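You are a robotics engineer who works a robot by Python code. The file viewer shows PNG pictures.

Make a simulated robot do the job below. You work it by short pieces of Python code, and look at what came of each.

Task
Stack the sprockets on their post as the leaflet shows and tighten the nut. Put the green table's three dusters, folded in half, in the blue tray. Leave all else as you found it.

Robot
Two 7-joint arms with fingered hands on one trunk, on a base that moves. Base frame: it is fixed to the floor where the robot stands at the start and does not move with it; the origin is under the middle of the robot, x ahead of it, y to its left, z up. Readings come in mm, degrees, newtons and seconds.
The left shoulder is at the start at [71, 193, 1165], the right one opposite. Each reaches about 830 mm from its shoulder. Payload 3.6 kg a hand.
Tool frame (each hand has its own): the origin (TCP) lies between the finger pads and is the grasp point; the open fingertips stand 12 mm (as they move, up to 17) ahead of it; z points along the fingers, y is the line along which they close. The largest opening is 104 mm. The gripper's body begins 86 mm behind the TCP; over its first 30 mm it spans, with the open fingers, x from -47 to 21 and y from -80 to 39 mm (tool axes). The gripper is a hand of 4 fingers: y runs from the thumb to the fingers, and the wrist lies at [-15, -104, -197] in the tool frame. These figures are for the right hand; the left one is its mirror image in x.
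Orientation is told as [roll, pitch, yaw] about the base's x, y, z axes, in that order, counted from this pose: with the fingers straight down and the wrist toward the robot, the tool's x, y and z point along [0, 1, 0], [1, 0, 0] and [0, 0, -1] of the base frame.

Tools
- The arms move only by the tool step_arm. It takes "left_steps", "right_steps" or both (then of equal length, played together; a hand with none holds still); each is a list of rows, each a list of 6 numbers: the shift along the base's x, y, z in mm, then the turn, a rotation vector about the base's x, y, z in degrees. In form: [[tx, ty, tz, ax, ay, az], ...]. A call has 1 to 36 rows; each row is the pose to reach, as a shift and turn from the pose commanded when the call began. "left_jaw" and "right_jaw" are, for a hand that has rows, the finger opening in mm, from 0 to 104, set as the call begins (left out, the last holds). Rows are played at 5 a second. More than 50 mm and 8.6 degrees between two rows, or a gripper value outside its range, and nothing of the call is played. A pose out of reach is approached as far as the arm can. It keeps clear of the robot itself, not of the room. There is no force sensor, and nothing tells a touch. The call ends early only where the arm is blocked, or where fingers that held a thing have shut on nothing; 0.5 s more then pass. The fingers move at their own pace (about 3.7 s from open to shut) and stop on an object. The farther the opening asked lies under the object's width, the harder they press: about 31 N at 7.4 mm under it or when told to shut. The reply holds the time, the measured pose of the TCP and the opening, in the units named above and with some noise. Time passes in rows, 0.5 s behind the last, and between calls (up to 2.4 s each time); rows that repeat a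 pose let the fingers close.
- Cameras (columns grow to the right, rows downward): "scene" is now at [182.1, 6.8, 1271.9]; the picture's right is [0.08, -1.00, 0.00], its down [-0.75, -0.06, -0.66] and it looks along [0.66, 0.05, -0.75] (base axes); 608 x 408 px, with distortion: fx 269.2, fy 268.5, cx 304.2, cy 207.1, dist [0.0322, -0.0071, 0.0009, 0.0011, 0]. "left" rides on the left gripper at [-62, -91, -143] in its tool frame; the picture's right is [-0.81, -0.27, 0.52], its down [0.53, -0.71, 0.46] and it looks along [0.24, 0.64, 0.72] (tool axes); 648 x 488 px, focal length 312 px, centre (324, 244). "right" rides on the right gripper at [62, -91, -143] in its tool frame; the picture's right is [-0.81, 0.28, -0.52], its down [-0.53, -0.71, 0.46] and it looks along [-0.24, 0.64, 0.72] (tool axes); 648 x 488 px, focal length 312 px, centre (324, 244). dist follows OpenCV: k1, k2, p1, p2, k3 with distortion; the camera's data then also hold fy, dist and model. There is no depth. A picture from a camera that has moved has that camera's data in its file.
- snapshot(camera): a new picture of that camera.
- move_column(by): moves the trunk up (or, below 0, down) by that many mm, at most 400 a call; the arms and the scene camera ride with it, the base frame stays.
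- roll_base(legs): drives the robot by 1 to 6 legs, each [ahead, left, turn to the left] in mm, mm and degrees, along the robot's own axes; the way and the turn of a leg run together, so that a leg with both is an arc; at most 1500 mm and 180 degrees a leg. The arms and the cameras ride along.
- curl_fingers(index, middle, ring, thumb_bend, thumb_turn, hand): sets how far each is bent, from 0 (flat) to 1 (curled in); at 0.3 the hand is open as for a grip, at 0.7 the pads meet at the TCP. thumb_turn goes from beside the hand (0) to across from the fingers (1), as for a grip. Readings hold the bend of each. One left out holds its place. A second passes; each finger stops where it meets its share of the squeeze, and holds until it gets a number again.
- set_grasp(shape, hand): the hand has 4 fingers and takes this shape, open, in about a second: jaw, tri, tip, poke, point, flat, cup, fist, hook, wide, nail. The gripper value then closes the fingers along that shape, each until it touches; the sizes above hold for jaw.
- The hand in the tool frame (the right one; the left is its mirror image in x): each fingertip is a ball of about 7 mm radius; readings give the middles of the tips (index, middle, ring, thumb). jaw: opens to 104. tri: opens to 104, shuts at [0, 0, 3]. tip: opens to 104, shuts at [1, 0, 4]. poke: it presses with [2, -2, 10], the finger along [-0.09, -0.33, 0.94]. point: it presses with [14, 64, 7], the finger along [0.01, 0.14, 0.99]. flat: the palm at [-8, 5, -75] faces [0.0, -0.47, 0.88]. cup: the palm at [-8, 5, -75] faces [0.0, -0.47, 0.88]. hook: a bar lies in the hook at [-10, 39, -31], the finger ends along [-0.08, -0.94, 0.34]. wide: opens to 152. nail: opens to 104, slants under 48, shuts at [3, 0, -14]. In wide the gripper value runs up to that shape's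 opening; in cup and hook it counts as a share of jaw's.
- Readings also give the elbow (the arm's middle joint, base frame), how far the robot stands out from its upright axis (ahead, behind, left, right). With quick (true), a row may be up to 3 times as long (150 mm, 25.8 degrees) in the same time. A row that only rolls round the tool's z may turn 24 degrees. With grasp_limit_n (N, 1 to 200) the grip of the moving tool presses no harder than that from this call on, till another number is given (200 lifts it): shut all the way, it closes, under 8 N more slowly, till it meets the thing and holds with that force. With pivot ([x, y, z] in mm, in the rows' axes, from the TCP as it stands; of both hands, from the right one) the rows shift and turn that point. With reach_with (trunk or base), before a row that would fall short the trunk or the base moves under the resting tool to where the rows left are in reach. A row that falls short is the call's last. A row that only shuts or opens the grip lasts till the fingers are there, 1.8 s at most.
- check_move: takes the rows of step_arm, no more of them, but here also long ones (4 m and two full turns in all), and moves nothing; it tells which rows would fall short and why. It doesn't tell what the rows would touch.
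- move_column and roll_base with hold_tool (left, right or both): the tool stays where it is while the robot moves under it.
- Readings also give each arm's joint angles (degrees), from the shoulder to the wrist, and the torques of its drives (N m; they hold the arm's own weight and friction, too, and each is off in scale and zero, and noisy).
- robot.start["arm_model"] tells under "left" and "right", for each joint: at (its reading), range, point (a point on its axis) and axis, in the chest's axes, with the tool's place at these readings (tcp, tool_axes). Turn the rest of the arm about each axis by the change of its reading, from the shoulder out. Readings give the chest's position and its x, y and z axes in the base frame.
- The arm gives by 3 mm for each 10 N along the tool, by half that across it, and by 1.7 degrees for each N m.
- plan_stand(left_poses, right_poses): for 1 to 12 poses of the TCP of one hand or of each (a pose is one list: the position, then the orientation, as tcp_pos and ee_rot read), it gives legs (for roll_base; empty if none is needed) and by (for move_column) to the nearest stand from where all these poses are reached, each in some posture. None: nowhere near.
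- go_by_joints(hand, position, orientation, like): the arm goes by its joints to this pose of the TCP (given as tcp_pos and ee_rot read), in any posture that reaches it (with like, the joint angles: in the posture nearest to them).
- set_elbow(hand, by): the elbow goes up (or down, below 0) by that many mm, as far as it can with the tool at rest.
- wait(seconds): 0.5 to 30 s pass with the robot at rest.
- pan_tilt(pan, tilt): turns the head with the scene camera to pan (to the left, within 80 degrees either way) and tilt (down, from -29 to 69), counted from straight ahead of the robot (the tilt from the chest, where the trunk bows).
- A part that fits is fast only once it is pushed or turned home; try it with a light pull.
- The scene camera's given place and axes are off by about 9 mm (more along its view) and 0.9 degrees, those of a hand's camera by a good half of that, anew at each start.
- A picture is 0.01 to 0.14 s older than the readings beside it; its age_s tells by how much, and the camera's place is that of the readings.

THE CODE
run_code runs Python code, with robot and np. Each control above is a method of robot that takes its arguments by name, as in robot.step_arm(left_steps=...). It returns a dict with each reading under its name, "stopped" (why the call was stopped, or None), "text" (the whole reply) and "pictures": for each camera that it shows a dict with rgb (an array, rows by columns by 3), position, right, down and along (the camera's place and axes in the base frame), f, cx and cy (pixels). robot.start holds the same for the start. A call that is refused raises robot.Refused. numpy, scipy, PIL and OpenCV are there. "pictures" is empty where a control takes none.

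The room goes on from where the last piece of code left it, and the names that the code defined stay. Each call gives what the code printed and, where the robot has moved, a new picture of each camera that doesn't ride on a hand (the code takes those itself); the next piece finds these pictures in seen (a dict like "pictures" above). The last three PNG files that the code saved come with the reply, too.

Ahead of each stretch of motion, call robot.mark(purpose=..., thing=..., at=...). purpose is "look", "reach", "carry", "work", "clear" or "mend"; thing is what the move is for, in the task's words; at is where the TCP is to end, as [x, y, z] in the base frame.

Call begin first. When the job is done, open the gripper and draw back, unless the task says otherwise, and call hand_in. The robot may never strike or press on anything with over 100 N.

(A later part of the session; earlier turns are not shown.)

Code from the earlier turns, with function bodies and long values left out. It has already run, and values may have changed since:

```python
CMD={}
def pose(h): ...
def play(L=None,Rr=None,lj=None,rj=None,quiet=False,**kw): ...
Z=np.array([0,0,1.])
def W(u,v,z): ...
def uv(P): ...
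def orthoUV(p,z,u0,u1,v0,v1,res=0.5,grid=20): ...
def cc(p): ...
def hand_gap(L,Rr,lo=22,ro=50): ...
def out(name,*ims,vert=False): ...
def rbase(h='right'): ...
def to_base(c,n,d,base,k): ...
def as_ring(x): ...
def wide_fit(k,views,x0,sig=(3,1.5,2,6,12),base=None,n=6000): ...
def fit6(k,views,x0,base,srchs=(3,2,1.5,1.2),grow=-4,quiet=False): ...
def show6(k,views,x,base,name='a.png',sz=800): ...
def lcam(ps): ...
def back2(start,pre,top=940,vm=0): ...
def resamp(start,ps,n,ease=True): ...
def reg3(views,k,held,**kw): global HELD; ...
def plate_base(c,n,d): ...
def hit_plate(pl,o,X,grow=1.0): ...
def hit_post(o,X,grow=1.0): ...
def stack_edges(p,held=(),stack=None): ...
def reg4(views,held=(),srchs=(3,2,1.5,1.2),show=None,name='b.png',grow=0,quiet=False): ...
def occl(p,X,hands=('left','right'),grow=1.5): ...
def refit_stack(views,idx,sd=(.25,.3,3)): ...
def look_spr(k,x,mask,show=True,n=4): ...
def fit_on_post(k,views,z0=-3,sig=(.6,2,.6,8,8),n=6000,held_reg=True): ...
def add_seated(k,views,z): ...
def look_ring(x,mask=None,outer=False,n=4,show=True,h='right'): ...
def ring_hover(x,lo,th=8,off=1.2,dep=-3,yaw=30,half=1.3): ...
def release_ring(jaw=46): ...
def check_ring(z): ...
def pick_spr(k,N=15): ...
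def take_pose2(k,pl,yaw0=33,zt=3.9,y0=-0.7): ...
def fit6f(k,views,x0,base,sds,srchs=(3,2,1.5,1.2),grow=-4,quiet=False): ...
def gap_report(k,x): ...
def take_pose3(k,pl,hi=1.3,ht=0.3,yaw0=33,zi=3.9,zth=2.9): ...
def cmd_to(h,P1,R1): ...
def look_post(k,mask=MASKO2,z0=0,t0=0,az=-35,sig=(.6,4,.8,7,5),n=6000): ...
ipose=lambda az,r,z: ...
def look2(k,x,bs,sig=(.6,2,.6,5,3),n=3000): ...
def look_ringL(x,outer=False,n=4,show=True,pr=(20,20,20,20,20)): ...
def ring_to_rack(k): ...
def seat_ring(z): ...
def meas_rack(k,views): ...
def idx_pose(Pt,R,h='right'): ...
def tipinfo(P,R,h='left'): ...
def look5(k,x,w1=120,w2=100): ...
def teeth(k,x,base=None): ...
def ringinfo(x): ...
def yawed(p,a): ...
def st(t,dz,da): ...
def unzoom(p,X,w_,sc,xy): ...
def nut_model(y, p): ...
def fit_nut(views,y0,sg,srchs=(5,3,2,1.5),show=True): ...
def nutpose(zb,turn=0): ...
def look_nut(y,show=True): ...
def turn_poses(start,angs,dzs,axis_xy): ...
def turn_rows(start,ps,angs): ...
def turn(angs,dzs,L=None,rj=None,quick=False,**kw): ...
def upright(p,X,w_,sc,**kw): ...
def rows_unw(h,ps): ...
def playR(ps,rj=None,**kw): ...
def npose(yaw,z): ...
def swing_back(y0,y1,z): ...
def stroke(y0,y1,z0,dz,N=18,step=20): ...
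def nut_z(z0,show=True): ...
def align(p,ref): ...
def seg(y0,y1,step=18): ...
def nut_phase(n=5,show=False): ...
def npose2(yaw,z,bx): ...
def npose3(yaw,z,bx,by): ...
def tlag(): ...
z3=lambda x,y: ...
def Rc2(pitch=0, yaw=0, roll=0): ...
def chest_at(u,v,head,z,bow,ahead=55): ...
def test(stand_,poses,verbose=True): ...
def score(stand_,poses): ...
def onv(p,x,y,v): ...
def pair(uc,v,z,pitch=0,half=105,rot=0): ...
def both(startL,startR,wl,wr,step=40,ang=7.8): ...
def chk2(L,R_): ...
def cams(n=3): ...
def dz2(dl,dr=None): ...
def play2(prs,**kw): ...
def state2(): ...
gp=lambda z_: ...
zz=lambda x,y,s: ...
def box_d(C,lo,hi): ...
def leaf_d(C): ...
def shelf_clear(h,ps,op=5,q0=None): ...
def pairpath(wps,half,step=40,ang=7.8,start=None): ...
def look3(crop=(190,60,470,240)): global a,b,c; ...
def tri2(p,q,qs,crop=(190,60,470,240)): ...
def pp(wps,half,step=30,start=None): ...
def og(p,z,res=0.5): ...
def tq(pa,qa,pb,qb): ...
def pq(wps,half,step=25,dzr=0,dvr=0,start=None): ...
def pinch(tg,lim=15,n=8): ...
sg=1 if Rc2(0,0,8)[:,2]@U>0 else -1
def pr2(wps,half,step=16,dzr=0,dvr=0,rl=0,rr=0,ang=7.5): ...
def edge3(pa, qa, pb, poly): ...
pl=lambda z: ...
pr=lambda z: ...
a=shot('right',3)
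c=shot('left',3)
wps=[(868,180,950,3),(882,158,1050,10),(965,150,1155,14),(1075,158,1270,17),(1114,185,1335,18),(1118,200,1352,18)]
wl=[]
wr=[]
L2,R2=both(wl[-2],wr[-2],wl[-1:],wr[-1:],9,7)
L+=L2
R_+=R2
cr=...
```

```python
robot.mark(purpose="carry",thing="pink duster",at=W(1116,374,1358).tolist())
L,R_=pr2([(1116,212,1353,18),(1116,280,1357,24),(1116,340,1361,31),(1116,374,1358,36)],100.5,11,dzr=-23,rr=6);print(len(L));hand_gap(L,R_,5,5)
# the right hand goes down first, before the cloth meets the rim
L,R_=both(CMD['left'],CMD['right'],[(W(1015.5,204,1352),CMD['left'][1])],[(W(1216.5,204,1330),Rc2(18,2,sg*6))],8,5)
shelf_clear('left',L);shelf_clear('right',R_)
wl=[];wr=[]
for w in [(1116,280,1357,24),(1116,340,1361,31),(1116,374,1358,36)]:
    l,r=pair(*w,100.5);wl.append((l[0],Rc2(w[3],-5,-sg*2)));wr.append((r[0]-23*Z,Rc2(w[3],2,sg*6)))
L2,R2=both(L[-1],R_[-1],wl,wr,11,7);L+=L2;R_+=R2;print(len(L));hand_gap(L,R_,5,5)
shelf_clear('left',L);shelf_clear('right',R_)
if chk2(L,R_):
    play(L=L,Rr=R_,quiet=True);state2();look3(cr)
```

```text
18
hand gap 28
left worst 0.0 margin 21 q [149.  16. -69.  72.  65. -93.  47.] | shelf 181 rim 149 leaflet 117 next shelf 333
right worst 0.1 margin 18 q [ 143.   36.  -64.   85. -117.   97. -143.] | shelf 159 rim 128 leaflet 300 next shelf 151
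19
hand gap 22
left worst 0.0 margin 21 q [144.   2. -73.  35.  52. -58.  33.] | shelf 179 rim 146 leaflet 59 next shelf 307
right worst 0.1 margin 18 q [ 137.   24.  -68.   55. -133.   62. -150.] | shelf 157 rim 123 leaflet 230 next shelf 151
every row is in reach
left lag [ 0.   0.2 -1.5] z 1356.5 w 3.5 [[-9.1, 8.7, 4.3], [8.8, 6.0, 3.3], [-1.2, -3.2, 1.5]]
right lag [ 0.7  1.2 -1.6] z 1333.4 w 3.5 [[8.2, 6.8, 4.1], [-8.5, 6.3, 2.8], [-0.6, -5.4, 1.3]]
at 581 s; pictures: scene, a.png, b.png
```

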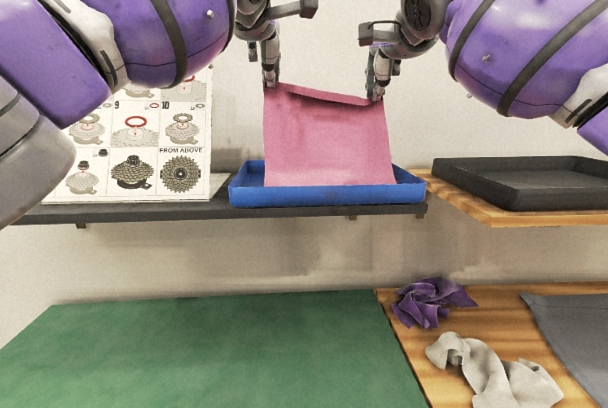

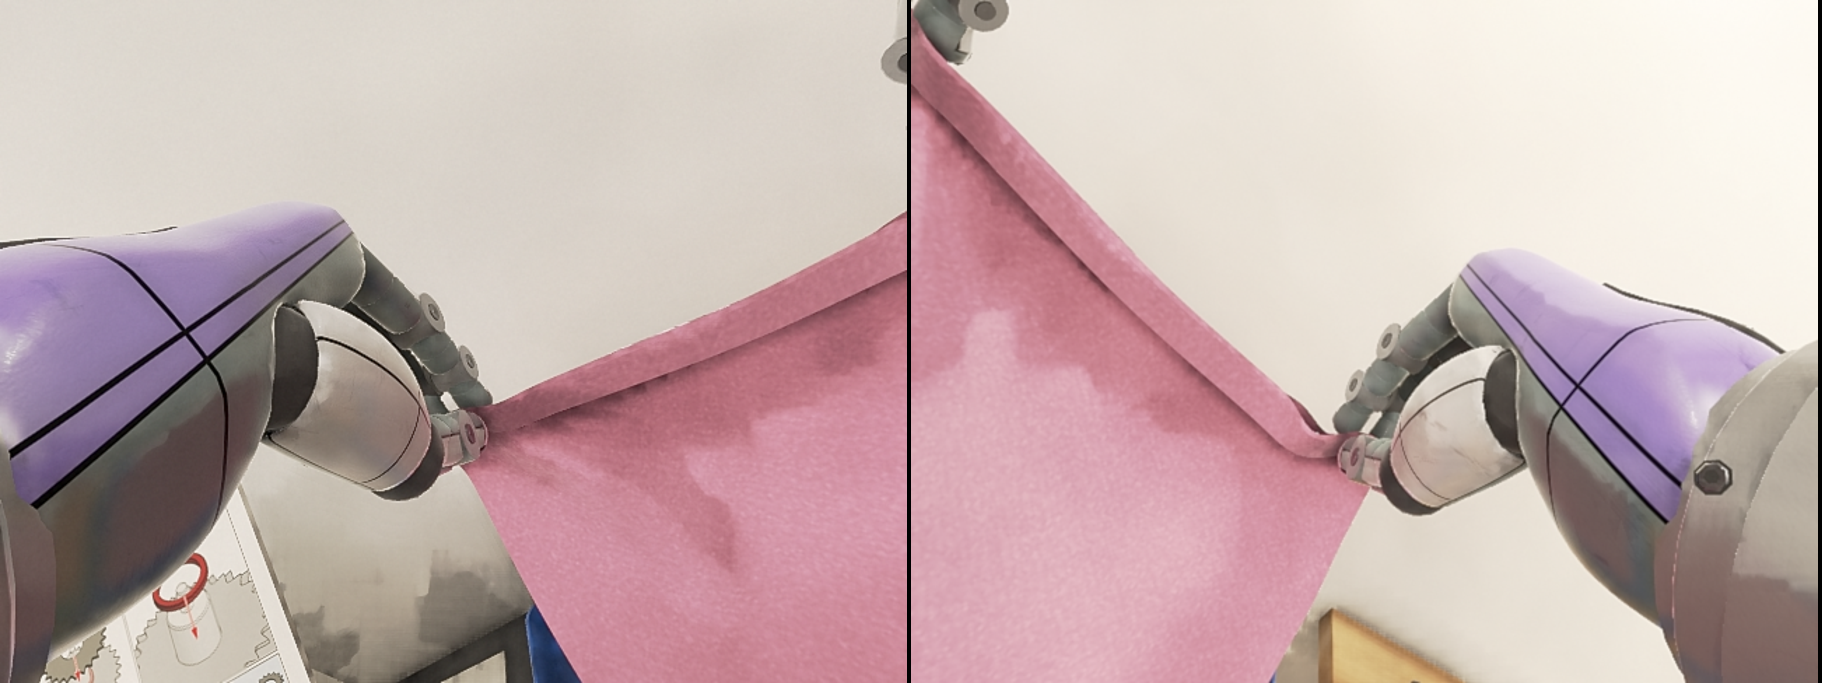

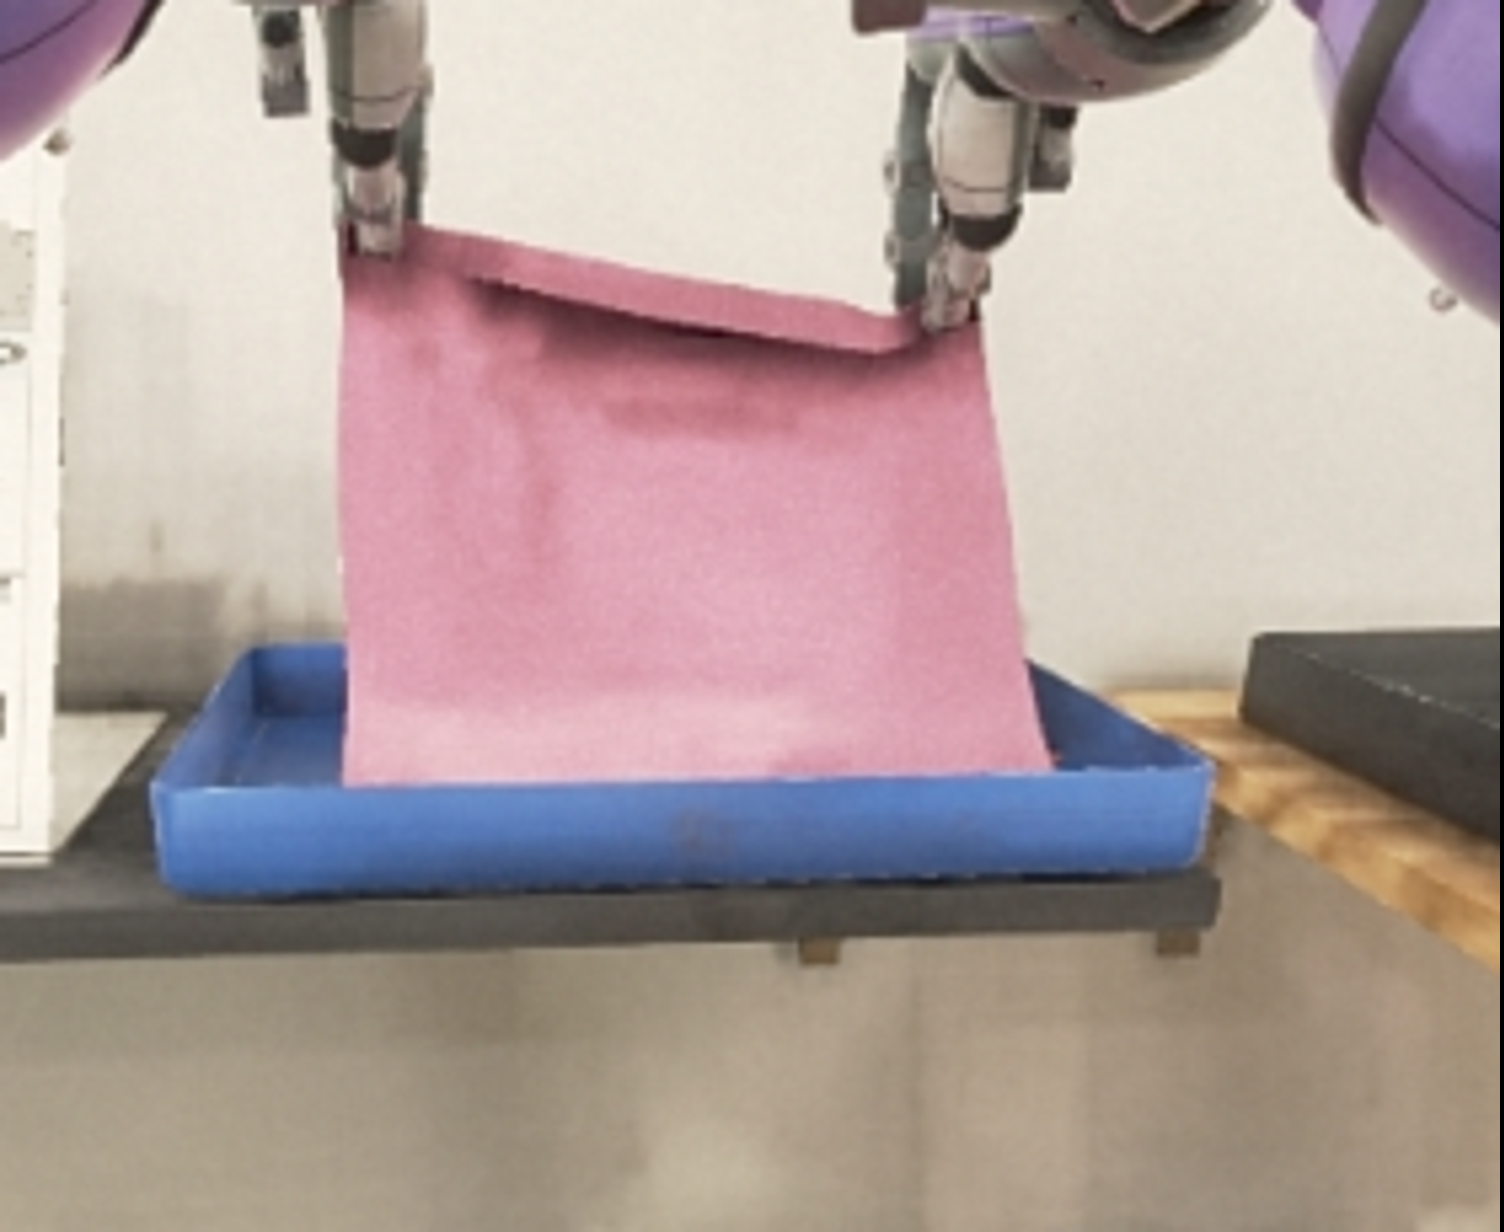

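```python
robot.mark(purpose="work",thing="pink duster",at=W(1116,345,1238).tolist())
wl=[(W(1015.5,395,1330),Rc2(36,-5,-sg*2)),(W(1015.5,410,1296),Rc2(34,-5,-sg*2)),(W(1015.5,413,1279),Rc2(32,-5)),(W(1015.5,384,1266),Rc2(22,-5)),(W(1015.5,338,1245),Rc2(11,-5))]
wr=[(W(1216.5,395,1307),Rc2(36,2,sg*6)),(W(1216.5,410,1272),Rc2(34,2,sg*6)),(W(1216.5,414,1254),Rc2(31,2,sg*5)),(W(1216.5,388,1246),Rc2(22,1,sg*3)),(W(1216.5,355,1233),Rc2(12,0,sg*2))]
L,R_=both(CMD['left'],CMD['right'],wl,wr,15,6);print(len(L));hand_gap(L,R_,5,5)
shelf_clear('left',L);shelf_clear('right',R_)
if chk2(L,R_):
    play(L=L,Rr=R_,quiet=True);state2();cr=(215,120,470,280);look3(cr)
    out('c.png',orthoUV(cc(c),1178,940,1290,215,470,0.4,20),orthoUV(cc(a),1184,940,1290,215,470,0.4,20))
```

```text
12
hand gap 24
left worst 3.4 margin 1 q [144. -13. -65.   3.  63. -70.  12.] | shelf 72 rim 65 leaflet 52 next shelf 275
right worst 0.0 margin 13 q [ 135.   18.  -67.   42. -120.   75. -159.] | shelf 60 rim 49 leaflet 215 next shelf 97
every row is in reach
left lag [-0.1 -0.3 -0.9] z 1244.1 w 3.5 [[-9.1, 8.7, 4.3], [8.8, 6.0, 3.3], [-1.2, -3.2, 1.5]]
right lag [ 0.5  1.  -0.8] z 1232.2 w 3.1 [[8.2, 6.8, 4.1], [-8.5, 6.3, 2.8], [0.1, -7.1, 2.7]]
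at 586 s; pictures: scene, a.png, b.png, c.png
```

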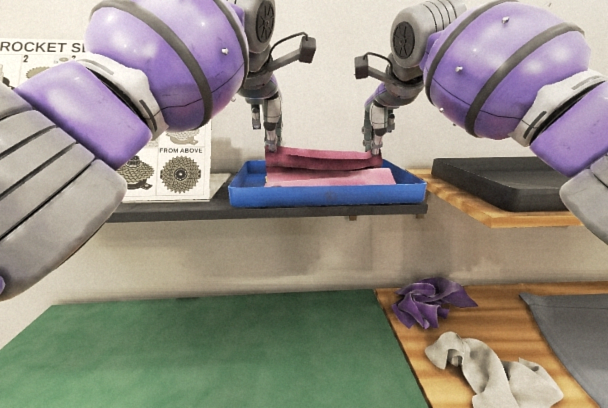

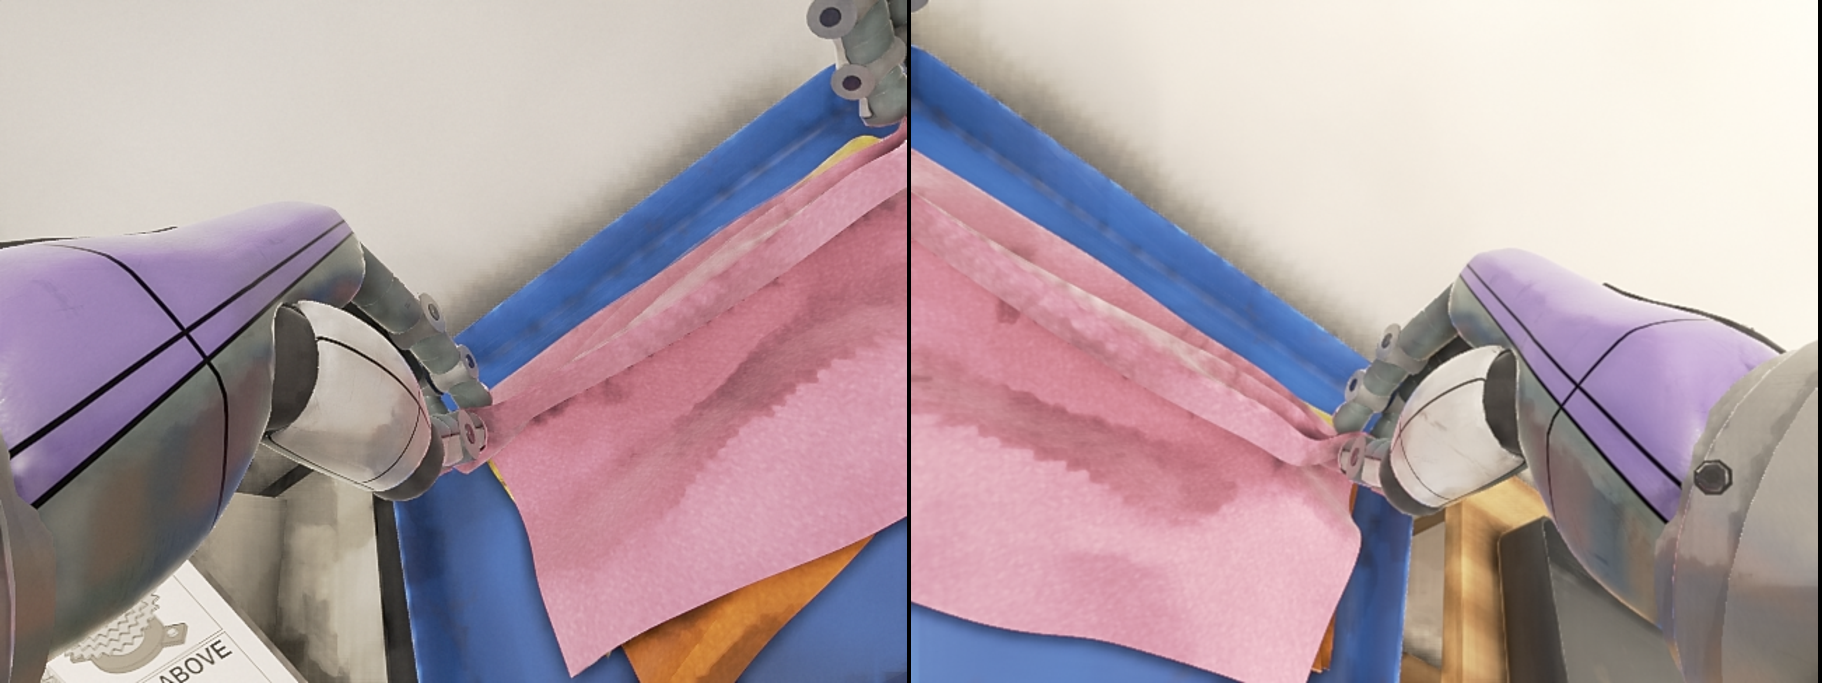

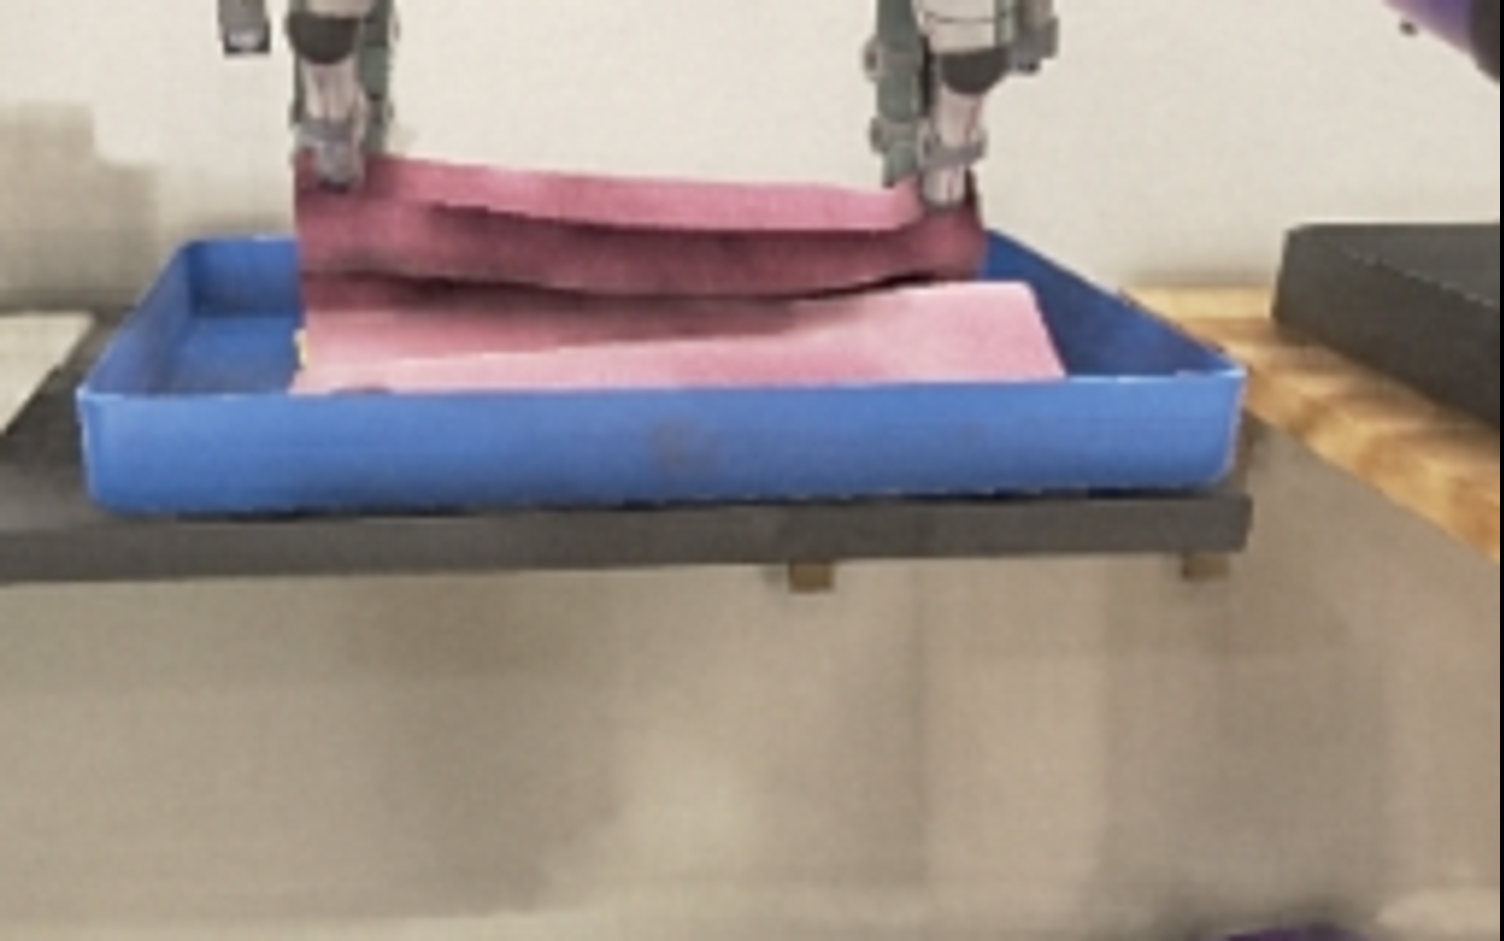

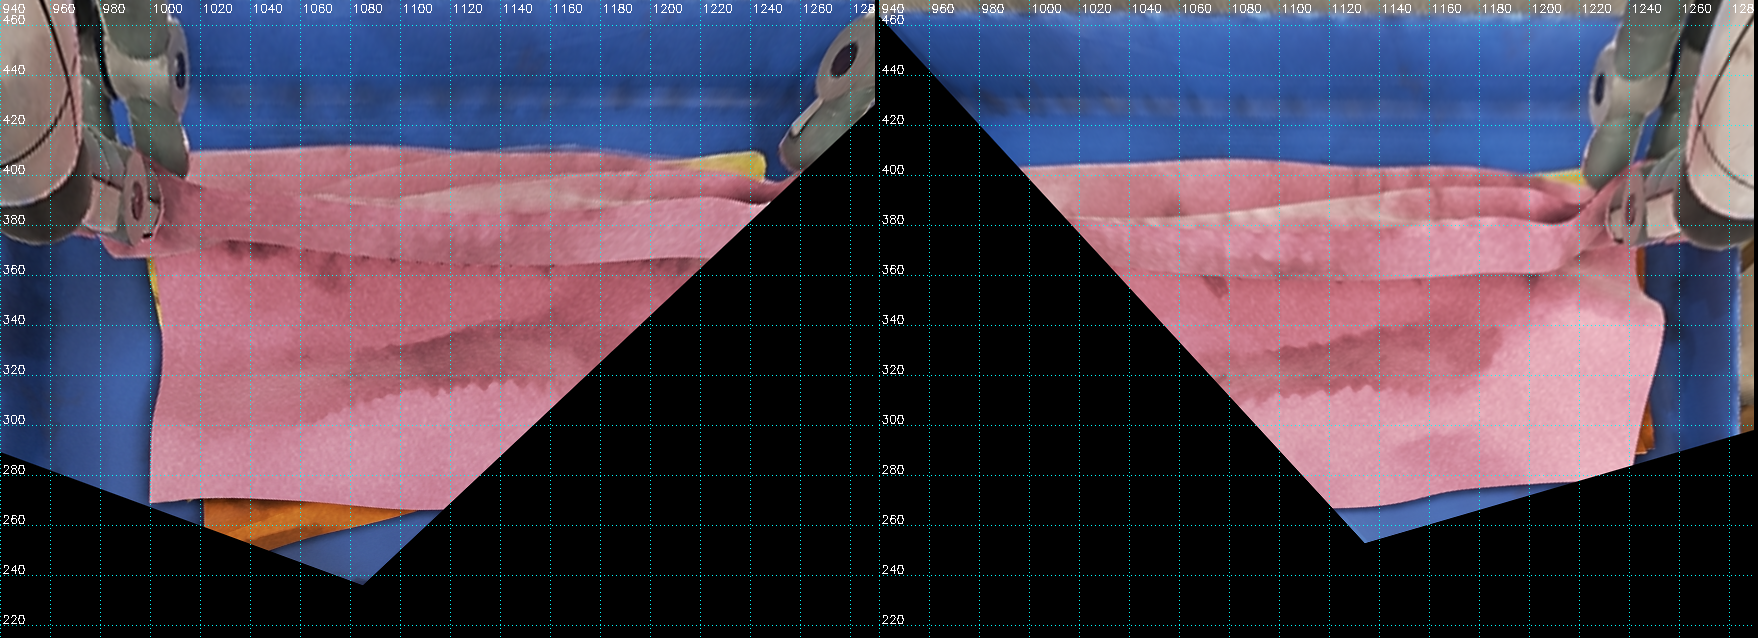

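```python
robot.mark(purpose="work",thing="pink duster",at=W(1118,302,1210).tolist())
wl=[(W(1016,308,1228),Rc2(4,-5)),(W(1017,291,1212),Rc2(-2,-5)),(W(1017,290,1201),Rc2(-3,-5))]
wr=[(W(1218,332,1232),Rc2(5,-2)),(W(1218,316,1227),Rc2(-2,-3)),(W(1218,312,1222),Rc2(-3,-3))]
L,R_=both(CMD['left'],CMD['right'],wl,wr,10,5);print(len(L));hand_gap(L,R_,5,5)
shelf_clear('left',L,24);shelf_clear('right',R_,28)
if chk2(L,R_):
    play(L=L,Rr=R_,quiet=True);state2();cr=(215,120,470,280);look3(cr)
    out('c.png',orthoUV(cc(c),1180,940,1290,215,470,0.4,20),orthoUV(cc(a),1184,940,1290,215,470,0.4,20))
```

```text
7
hand gap 31
left worst 0.1 margin 22 q [133.   0. -57.  37.  55. -91.  26.] | shelf 29 rim 18 leaflet 60 next shelf 268
right worst 0.2 margin 9 q [ 138.   13.  -67.   31. -115.   89. -163.] | shelf 50 rim 39 leaflet 226 next shelf 83
every row is in reach
left lag [-0.1 -0.8 -0.7] z 1200.3 w 3.5 [[-9.1, 8.7, 4.3], [8.8, 6.0, 3.3], [-1.2, -3.2, 1.5]]
right lag [ 0.3  0.6 -1.7] z 1220.3 w 3.1 [[8.2, 6.8, 4.1], [-8.5, 6.3, 2.8], [0.1, -7.1, 2.7]]
at 588 s; pictures: scene, a.png, b.png, c.png
```

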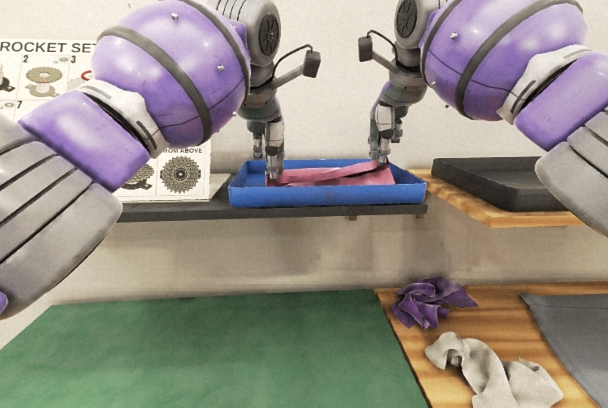

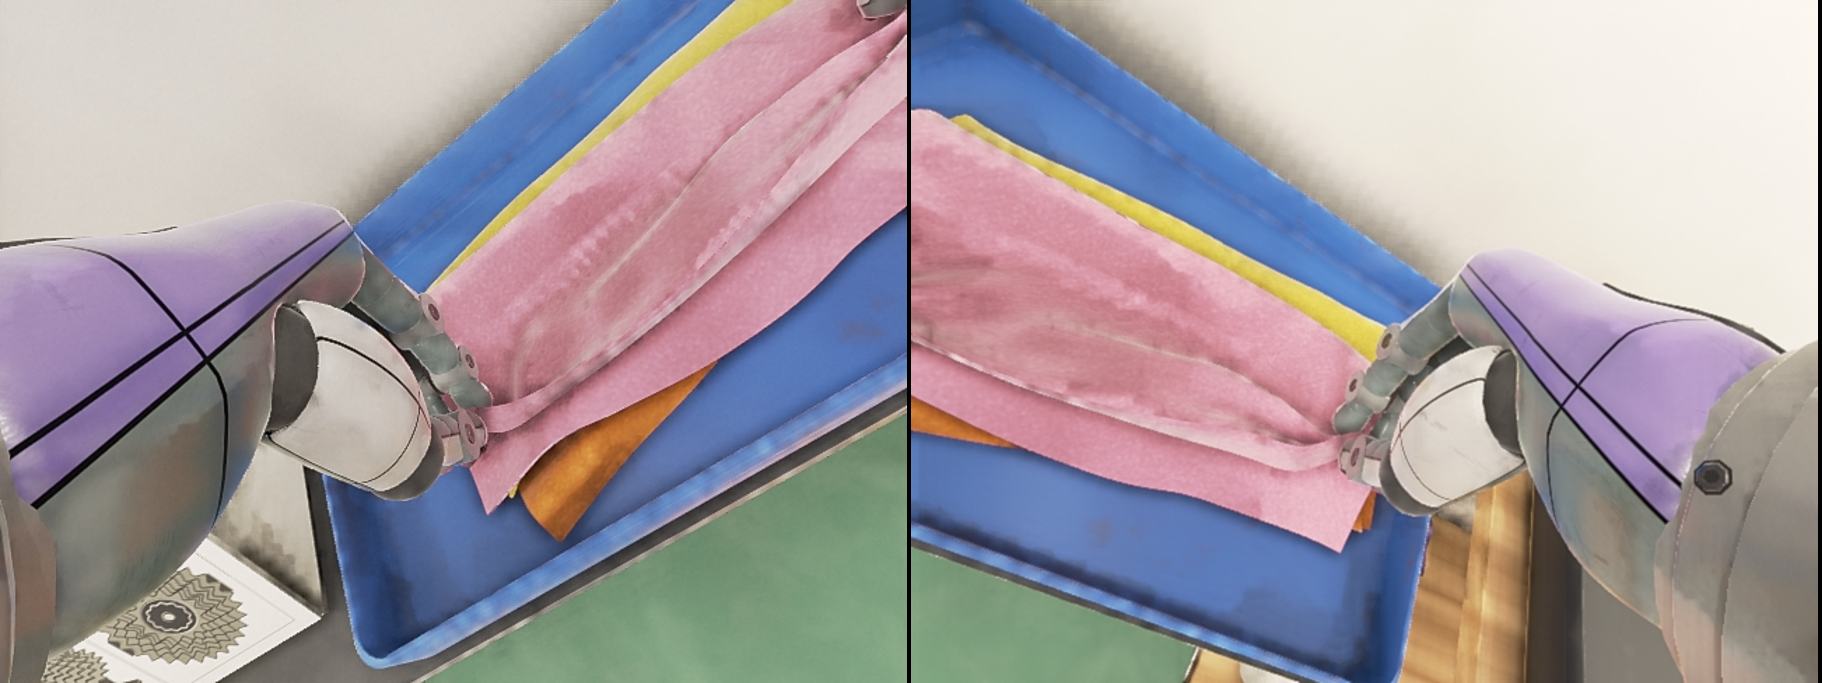

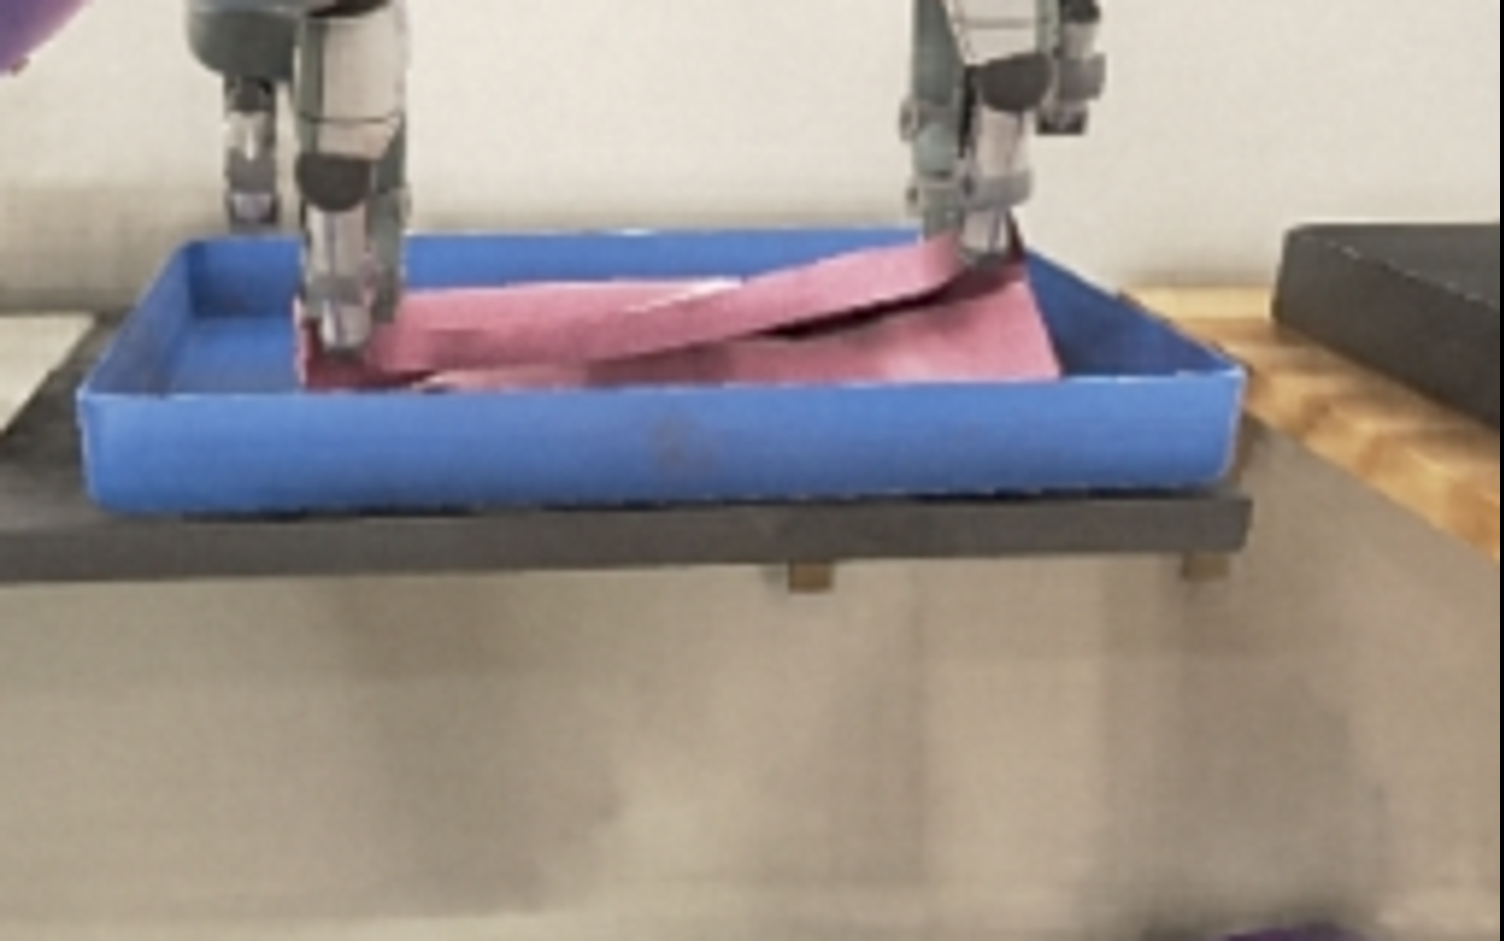

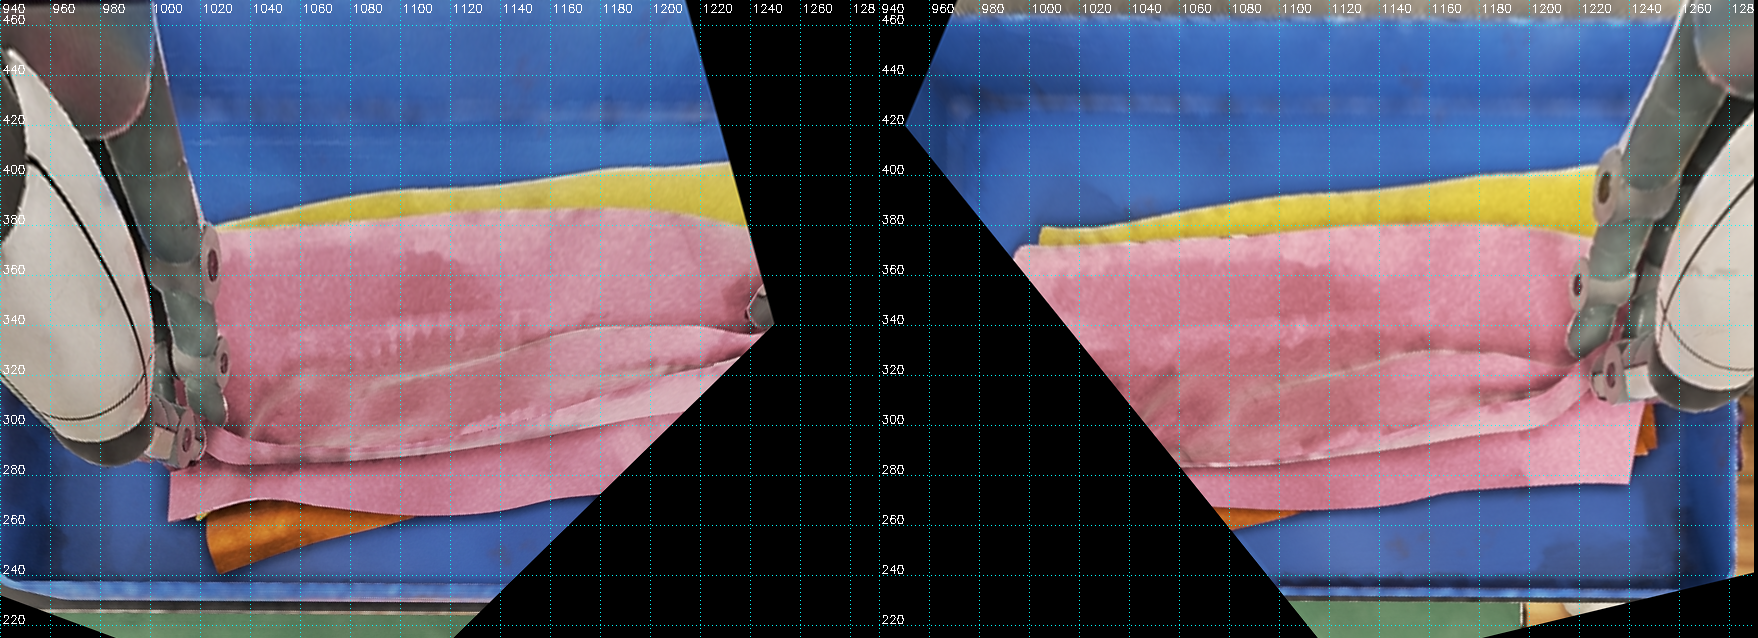

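```python
cr=(215,120,470,280)
look3(cr)
out('c.png',orthoUV(cc(c),1190,940,1290,215,470,0.4,20),orthoUV(cc(a),1190,940,1290,215,470,0.4,20))
print(state2())
print(CMD)
```

```text
left lag [-0.1 -0.8 -0.7] z 1200.3 w 3.5 [[-9.1, 8.7, 4.3], [8.8, 6.0, 3.3], [-1.2, -3.2, 1.5]]
right lag [ 0.3  0.6 -1.7] z 1220.3 w 3.1 [[8.2, 6.8, 4.1], [-8.5, 6.3, 2.8], [0.1, -7.1, 2.7]]
None
{'left': (array([1047.5,  145.6, 1201. ]), array([[-1. ,  0.2, -0. ],
       [ 0.2,  1. , -0.1],
       [-0. , -0.1, -1. ]])), 'right': (array([1249.6,  139.5, 1222. ]), array([[-1. ,  0.2, -0. ],
       [ 0.2,  1. , -0.1],
       [-0. , -0.1, -1. ]]))}
at 588 s; pictures: a.png, b.png, c.png
```

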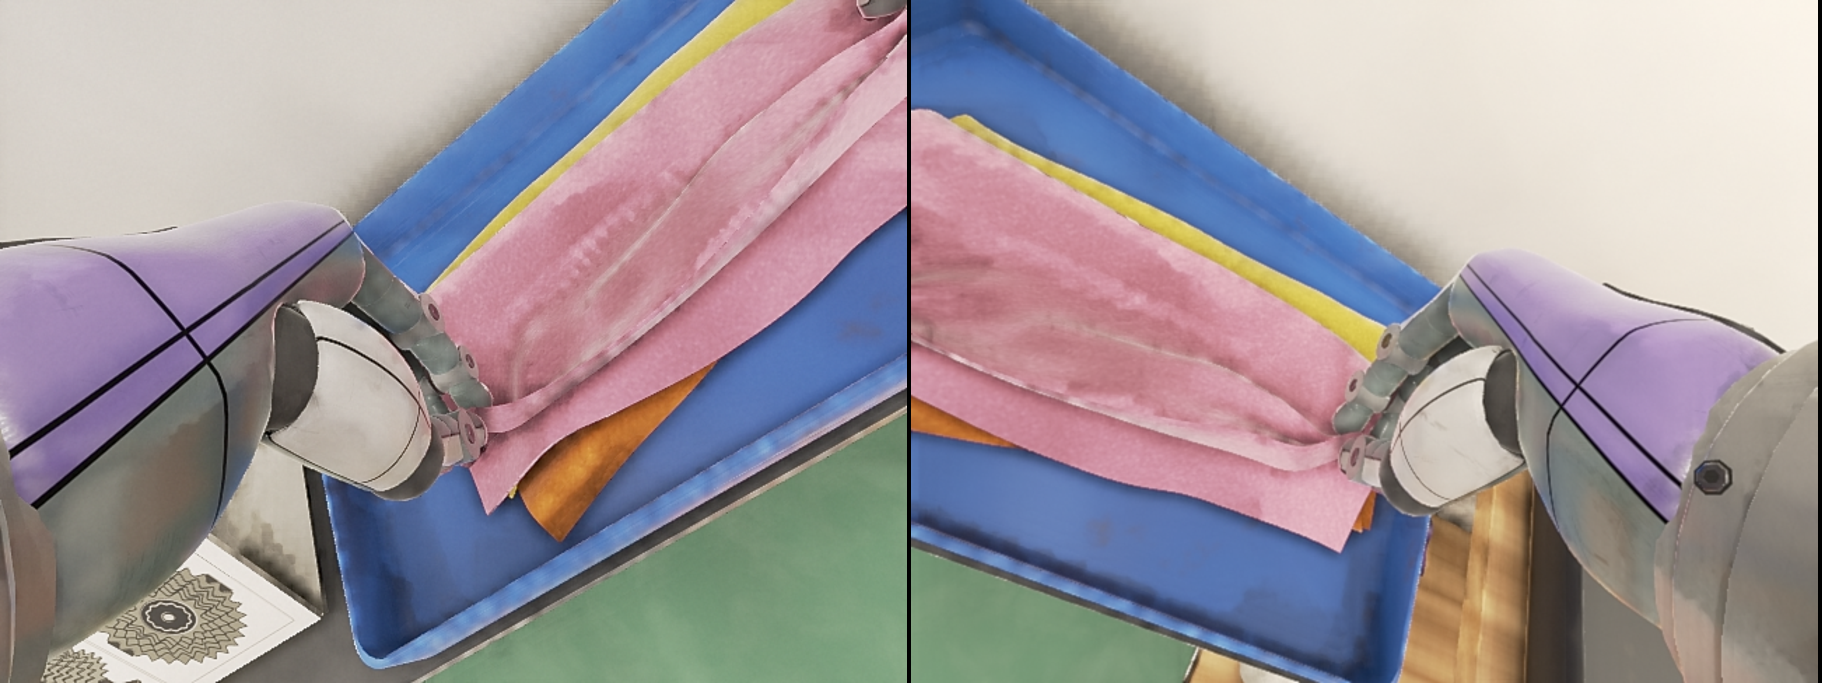

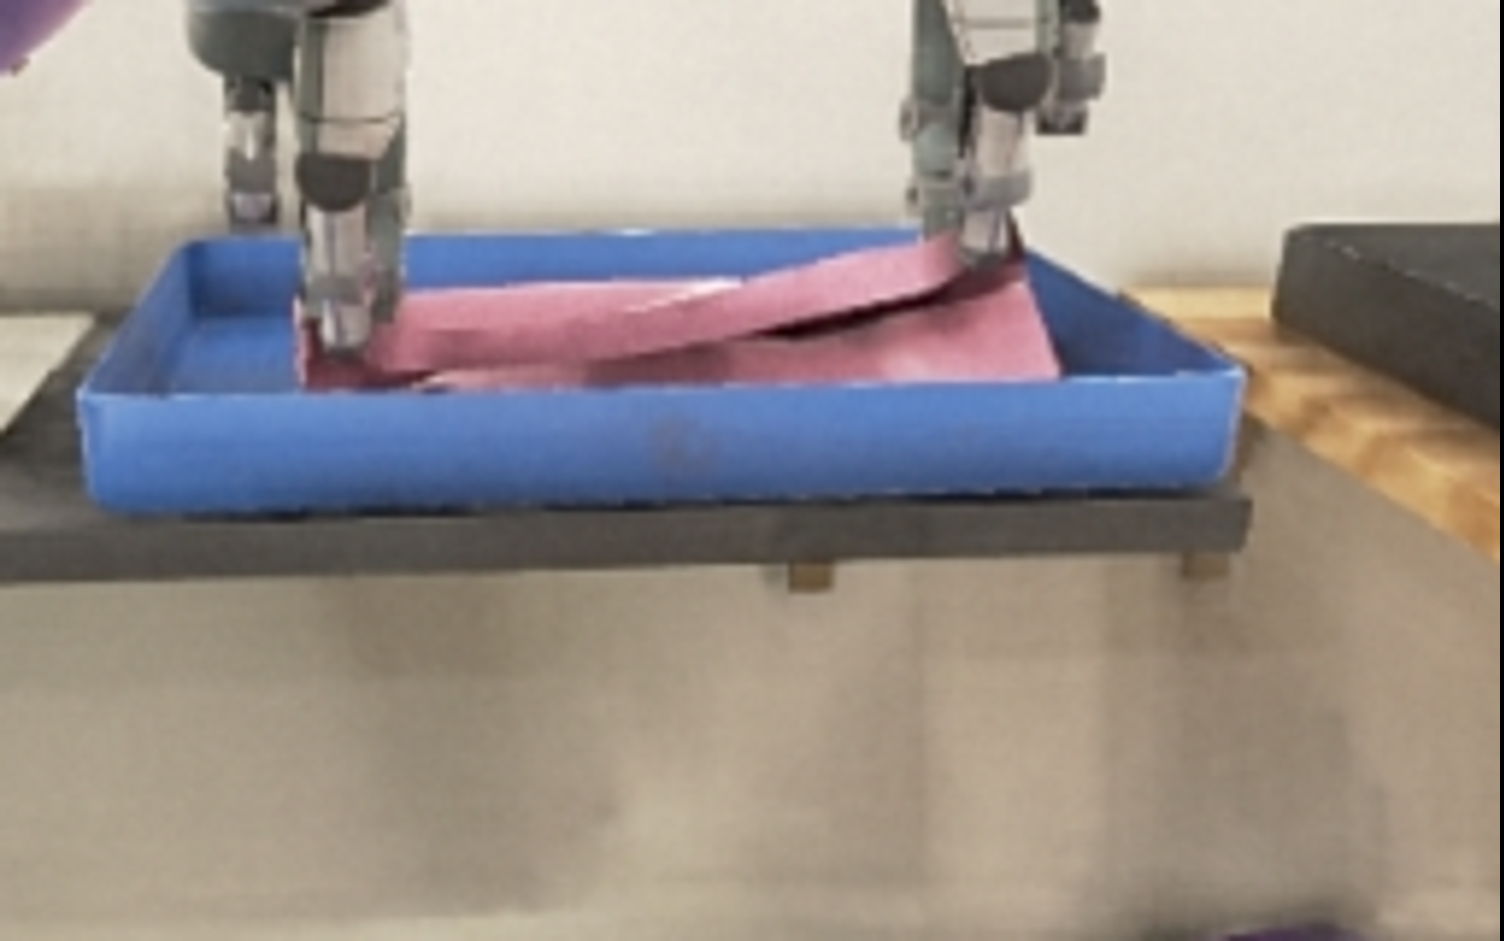

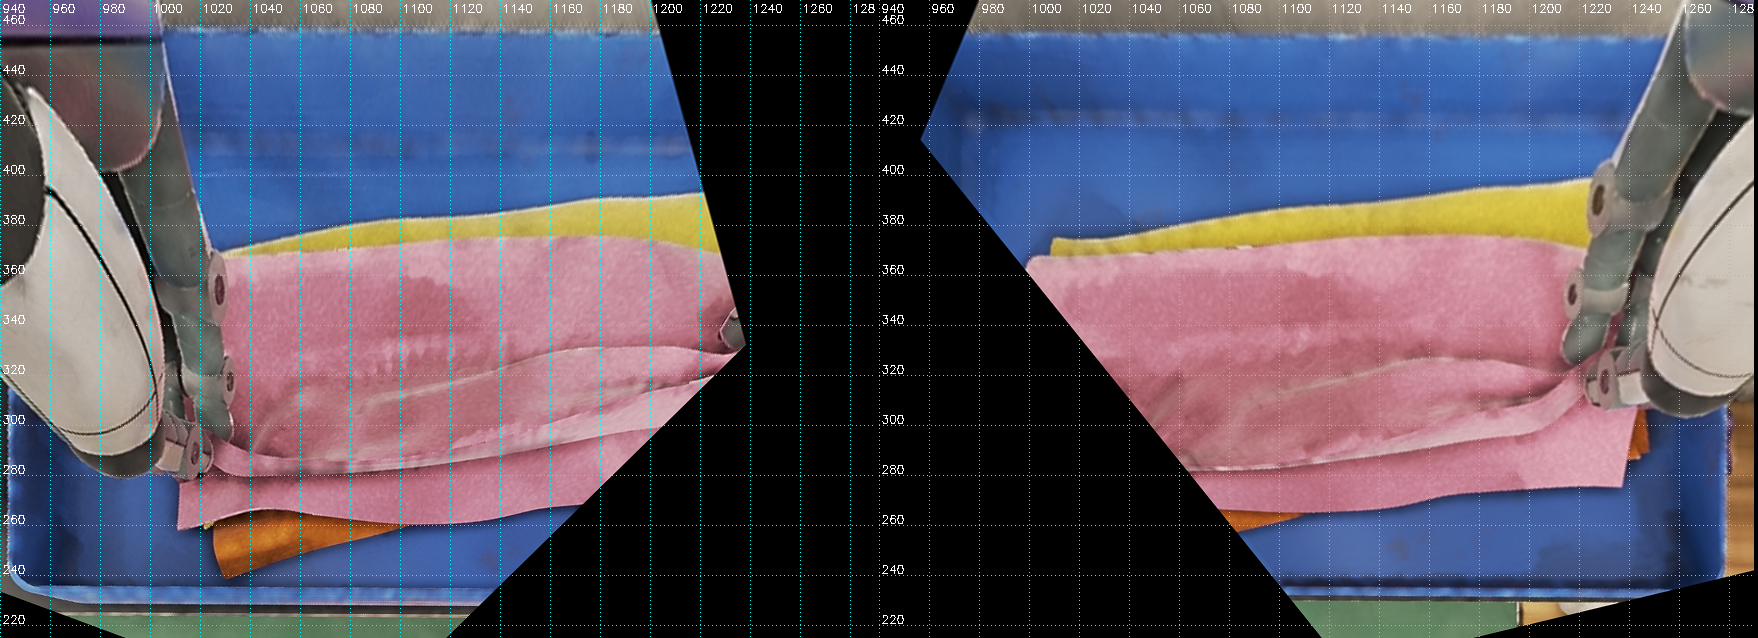

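```python
l0,r0=CMD['left'],CMD['right']
L=[l0]*4+[(l0[0]+Z*8,l0[1]),(l0[0]+Z*20,l0[1])]
R_=[r0]*4+[(r0[0]+Z*7,r0[1]),(r0[0]+Z*16,r0[1])]
chk2(L,R_)
robot.mark(purpose='clear',thing='pink duster',at=[float(x) for x in R_[-1][0]])
try:
    play(L=L,Rr=R_,lj=26,rj=32)
except RuntimeError as e: print(e)
look3(cr);state2()
out('c.png',orthoUV(cc(c),1190,940,1290,215,470,0.4,20),orthoUV(cc(a),1190,940,1290,215,470,0.4,20))
```

```text
every row is in reach
t 590.1 stopped None base [968.2, -528.6, 82.0] chest [979.7, -476.5, 1175.3]
left [1047.5, 145.4, 1220.1] [-0.2, 3.1, 77.2] w 26.5 q [136.6, -3.2, -55.4, 29.2, 54.3, -91.0, 22.8] elb [872.0, -151.0, 1279.0]
right [1249.7, 140.2, 1235.9] [0.3, 3.4, 79.1] w 30.8 q [142.5, 6.5, -67.1, 14.5, -114.7, 86.4, -170.3] elb [1220.0, -209.0, 1305.0]
left lag [ 0.1 -0.2 -0.9] z 1220.1 w 26.5 [[-8.8, 20.6, 4.4], [8.5, 20.7, 3.5], [0.7, -21.6, 3.3]]
right lag [ 0.   0.8 -2.1] z 1235.9 w 30.8 [[8.0, 22.3, 3.7], [-8.5, 23.2, 4.7], [0.1, -23.5, 2.7]]
at 590 s; pictures: scene, a.png, b.png, c.png
```

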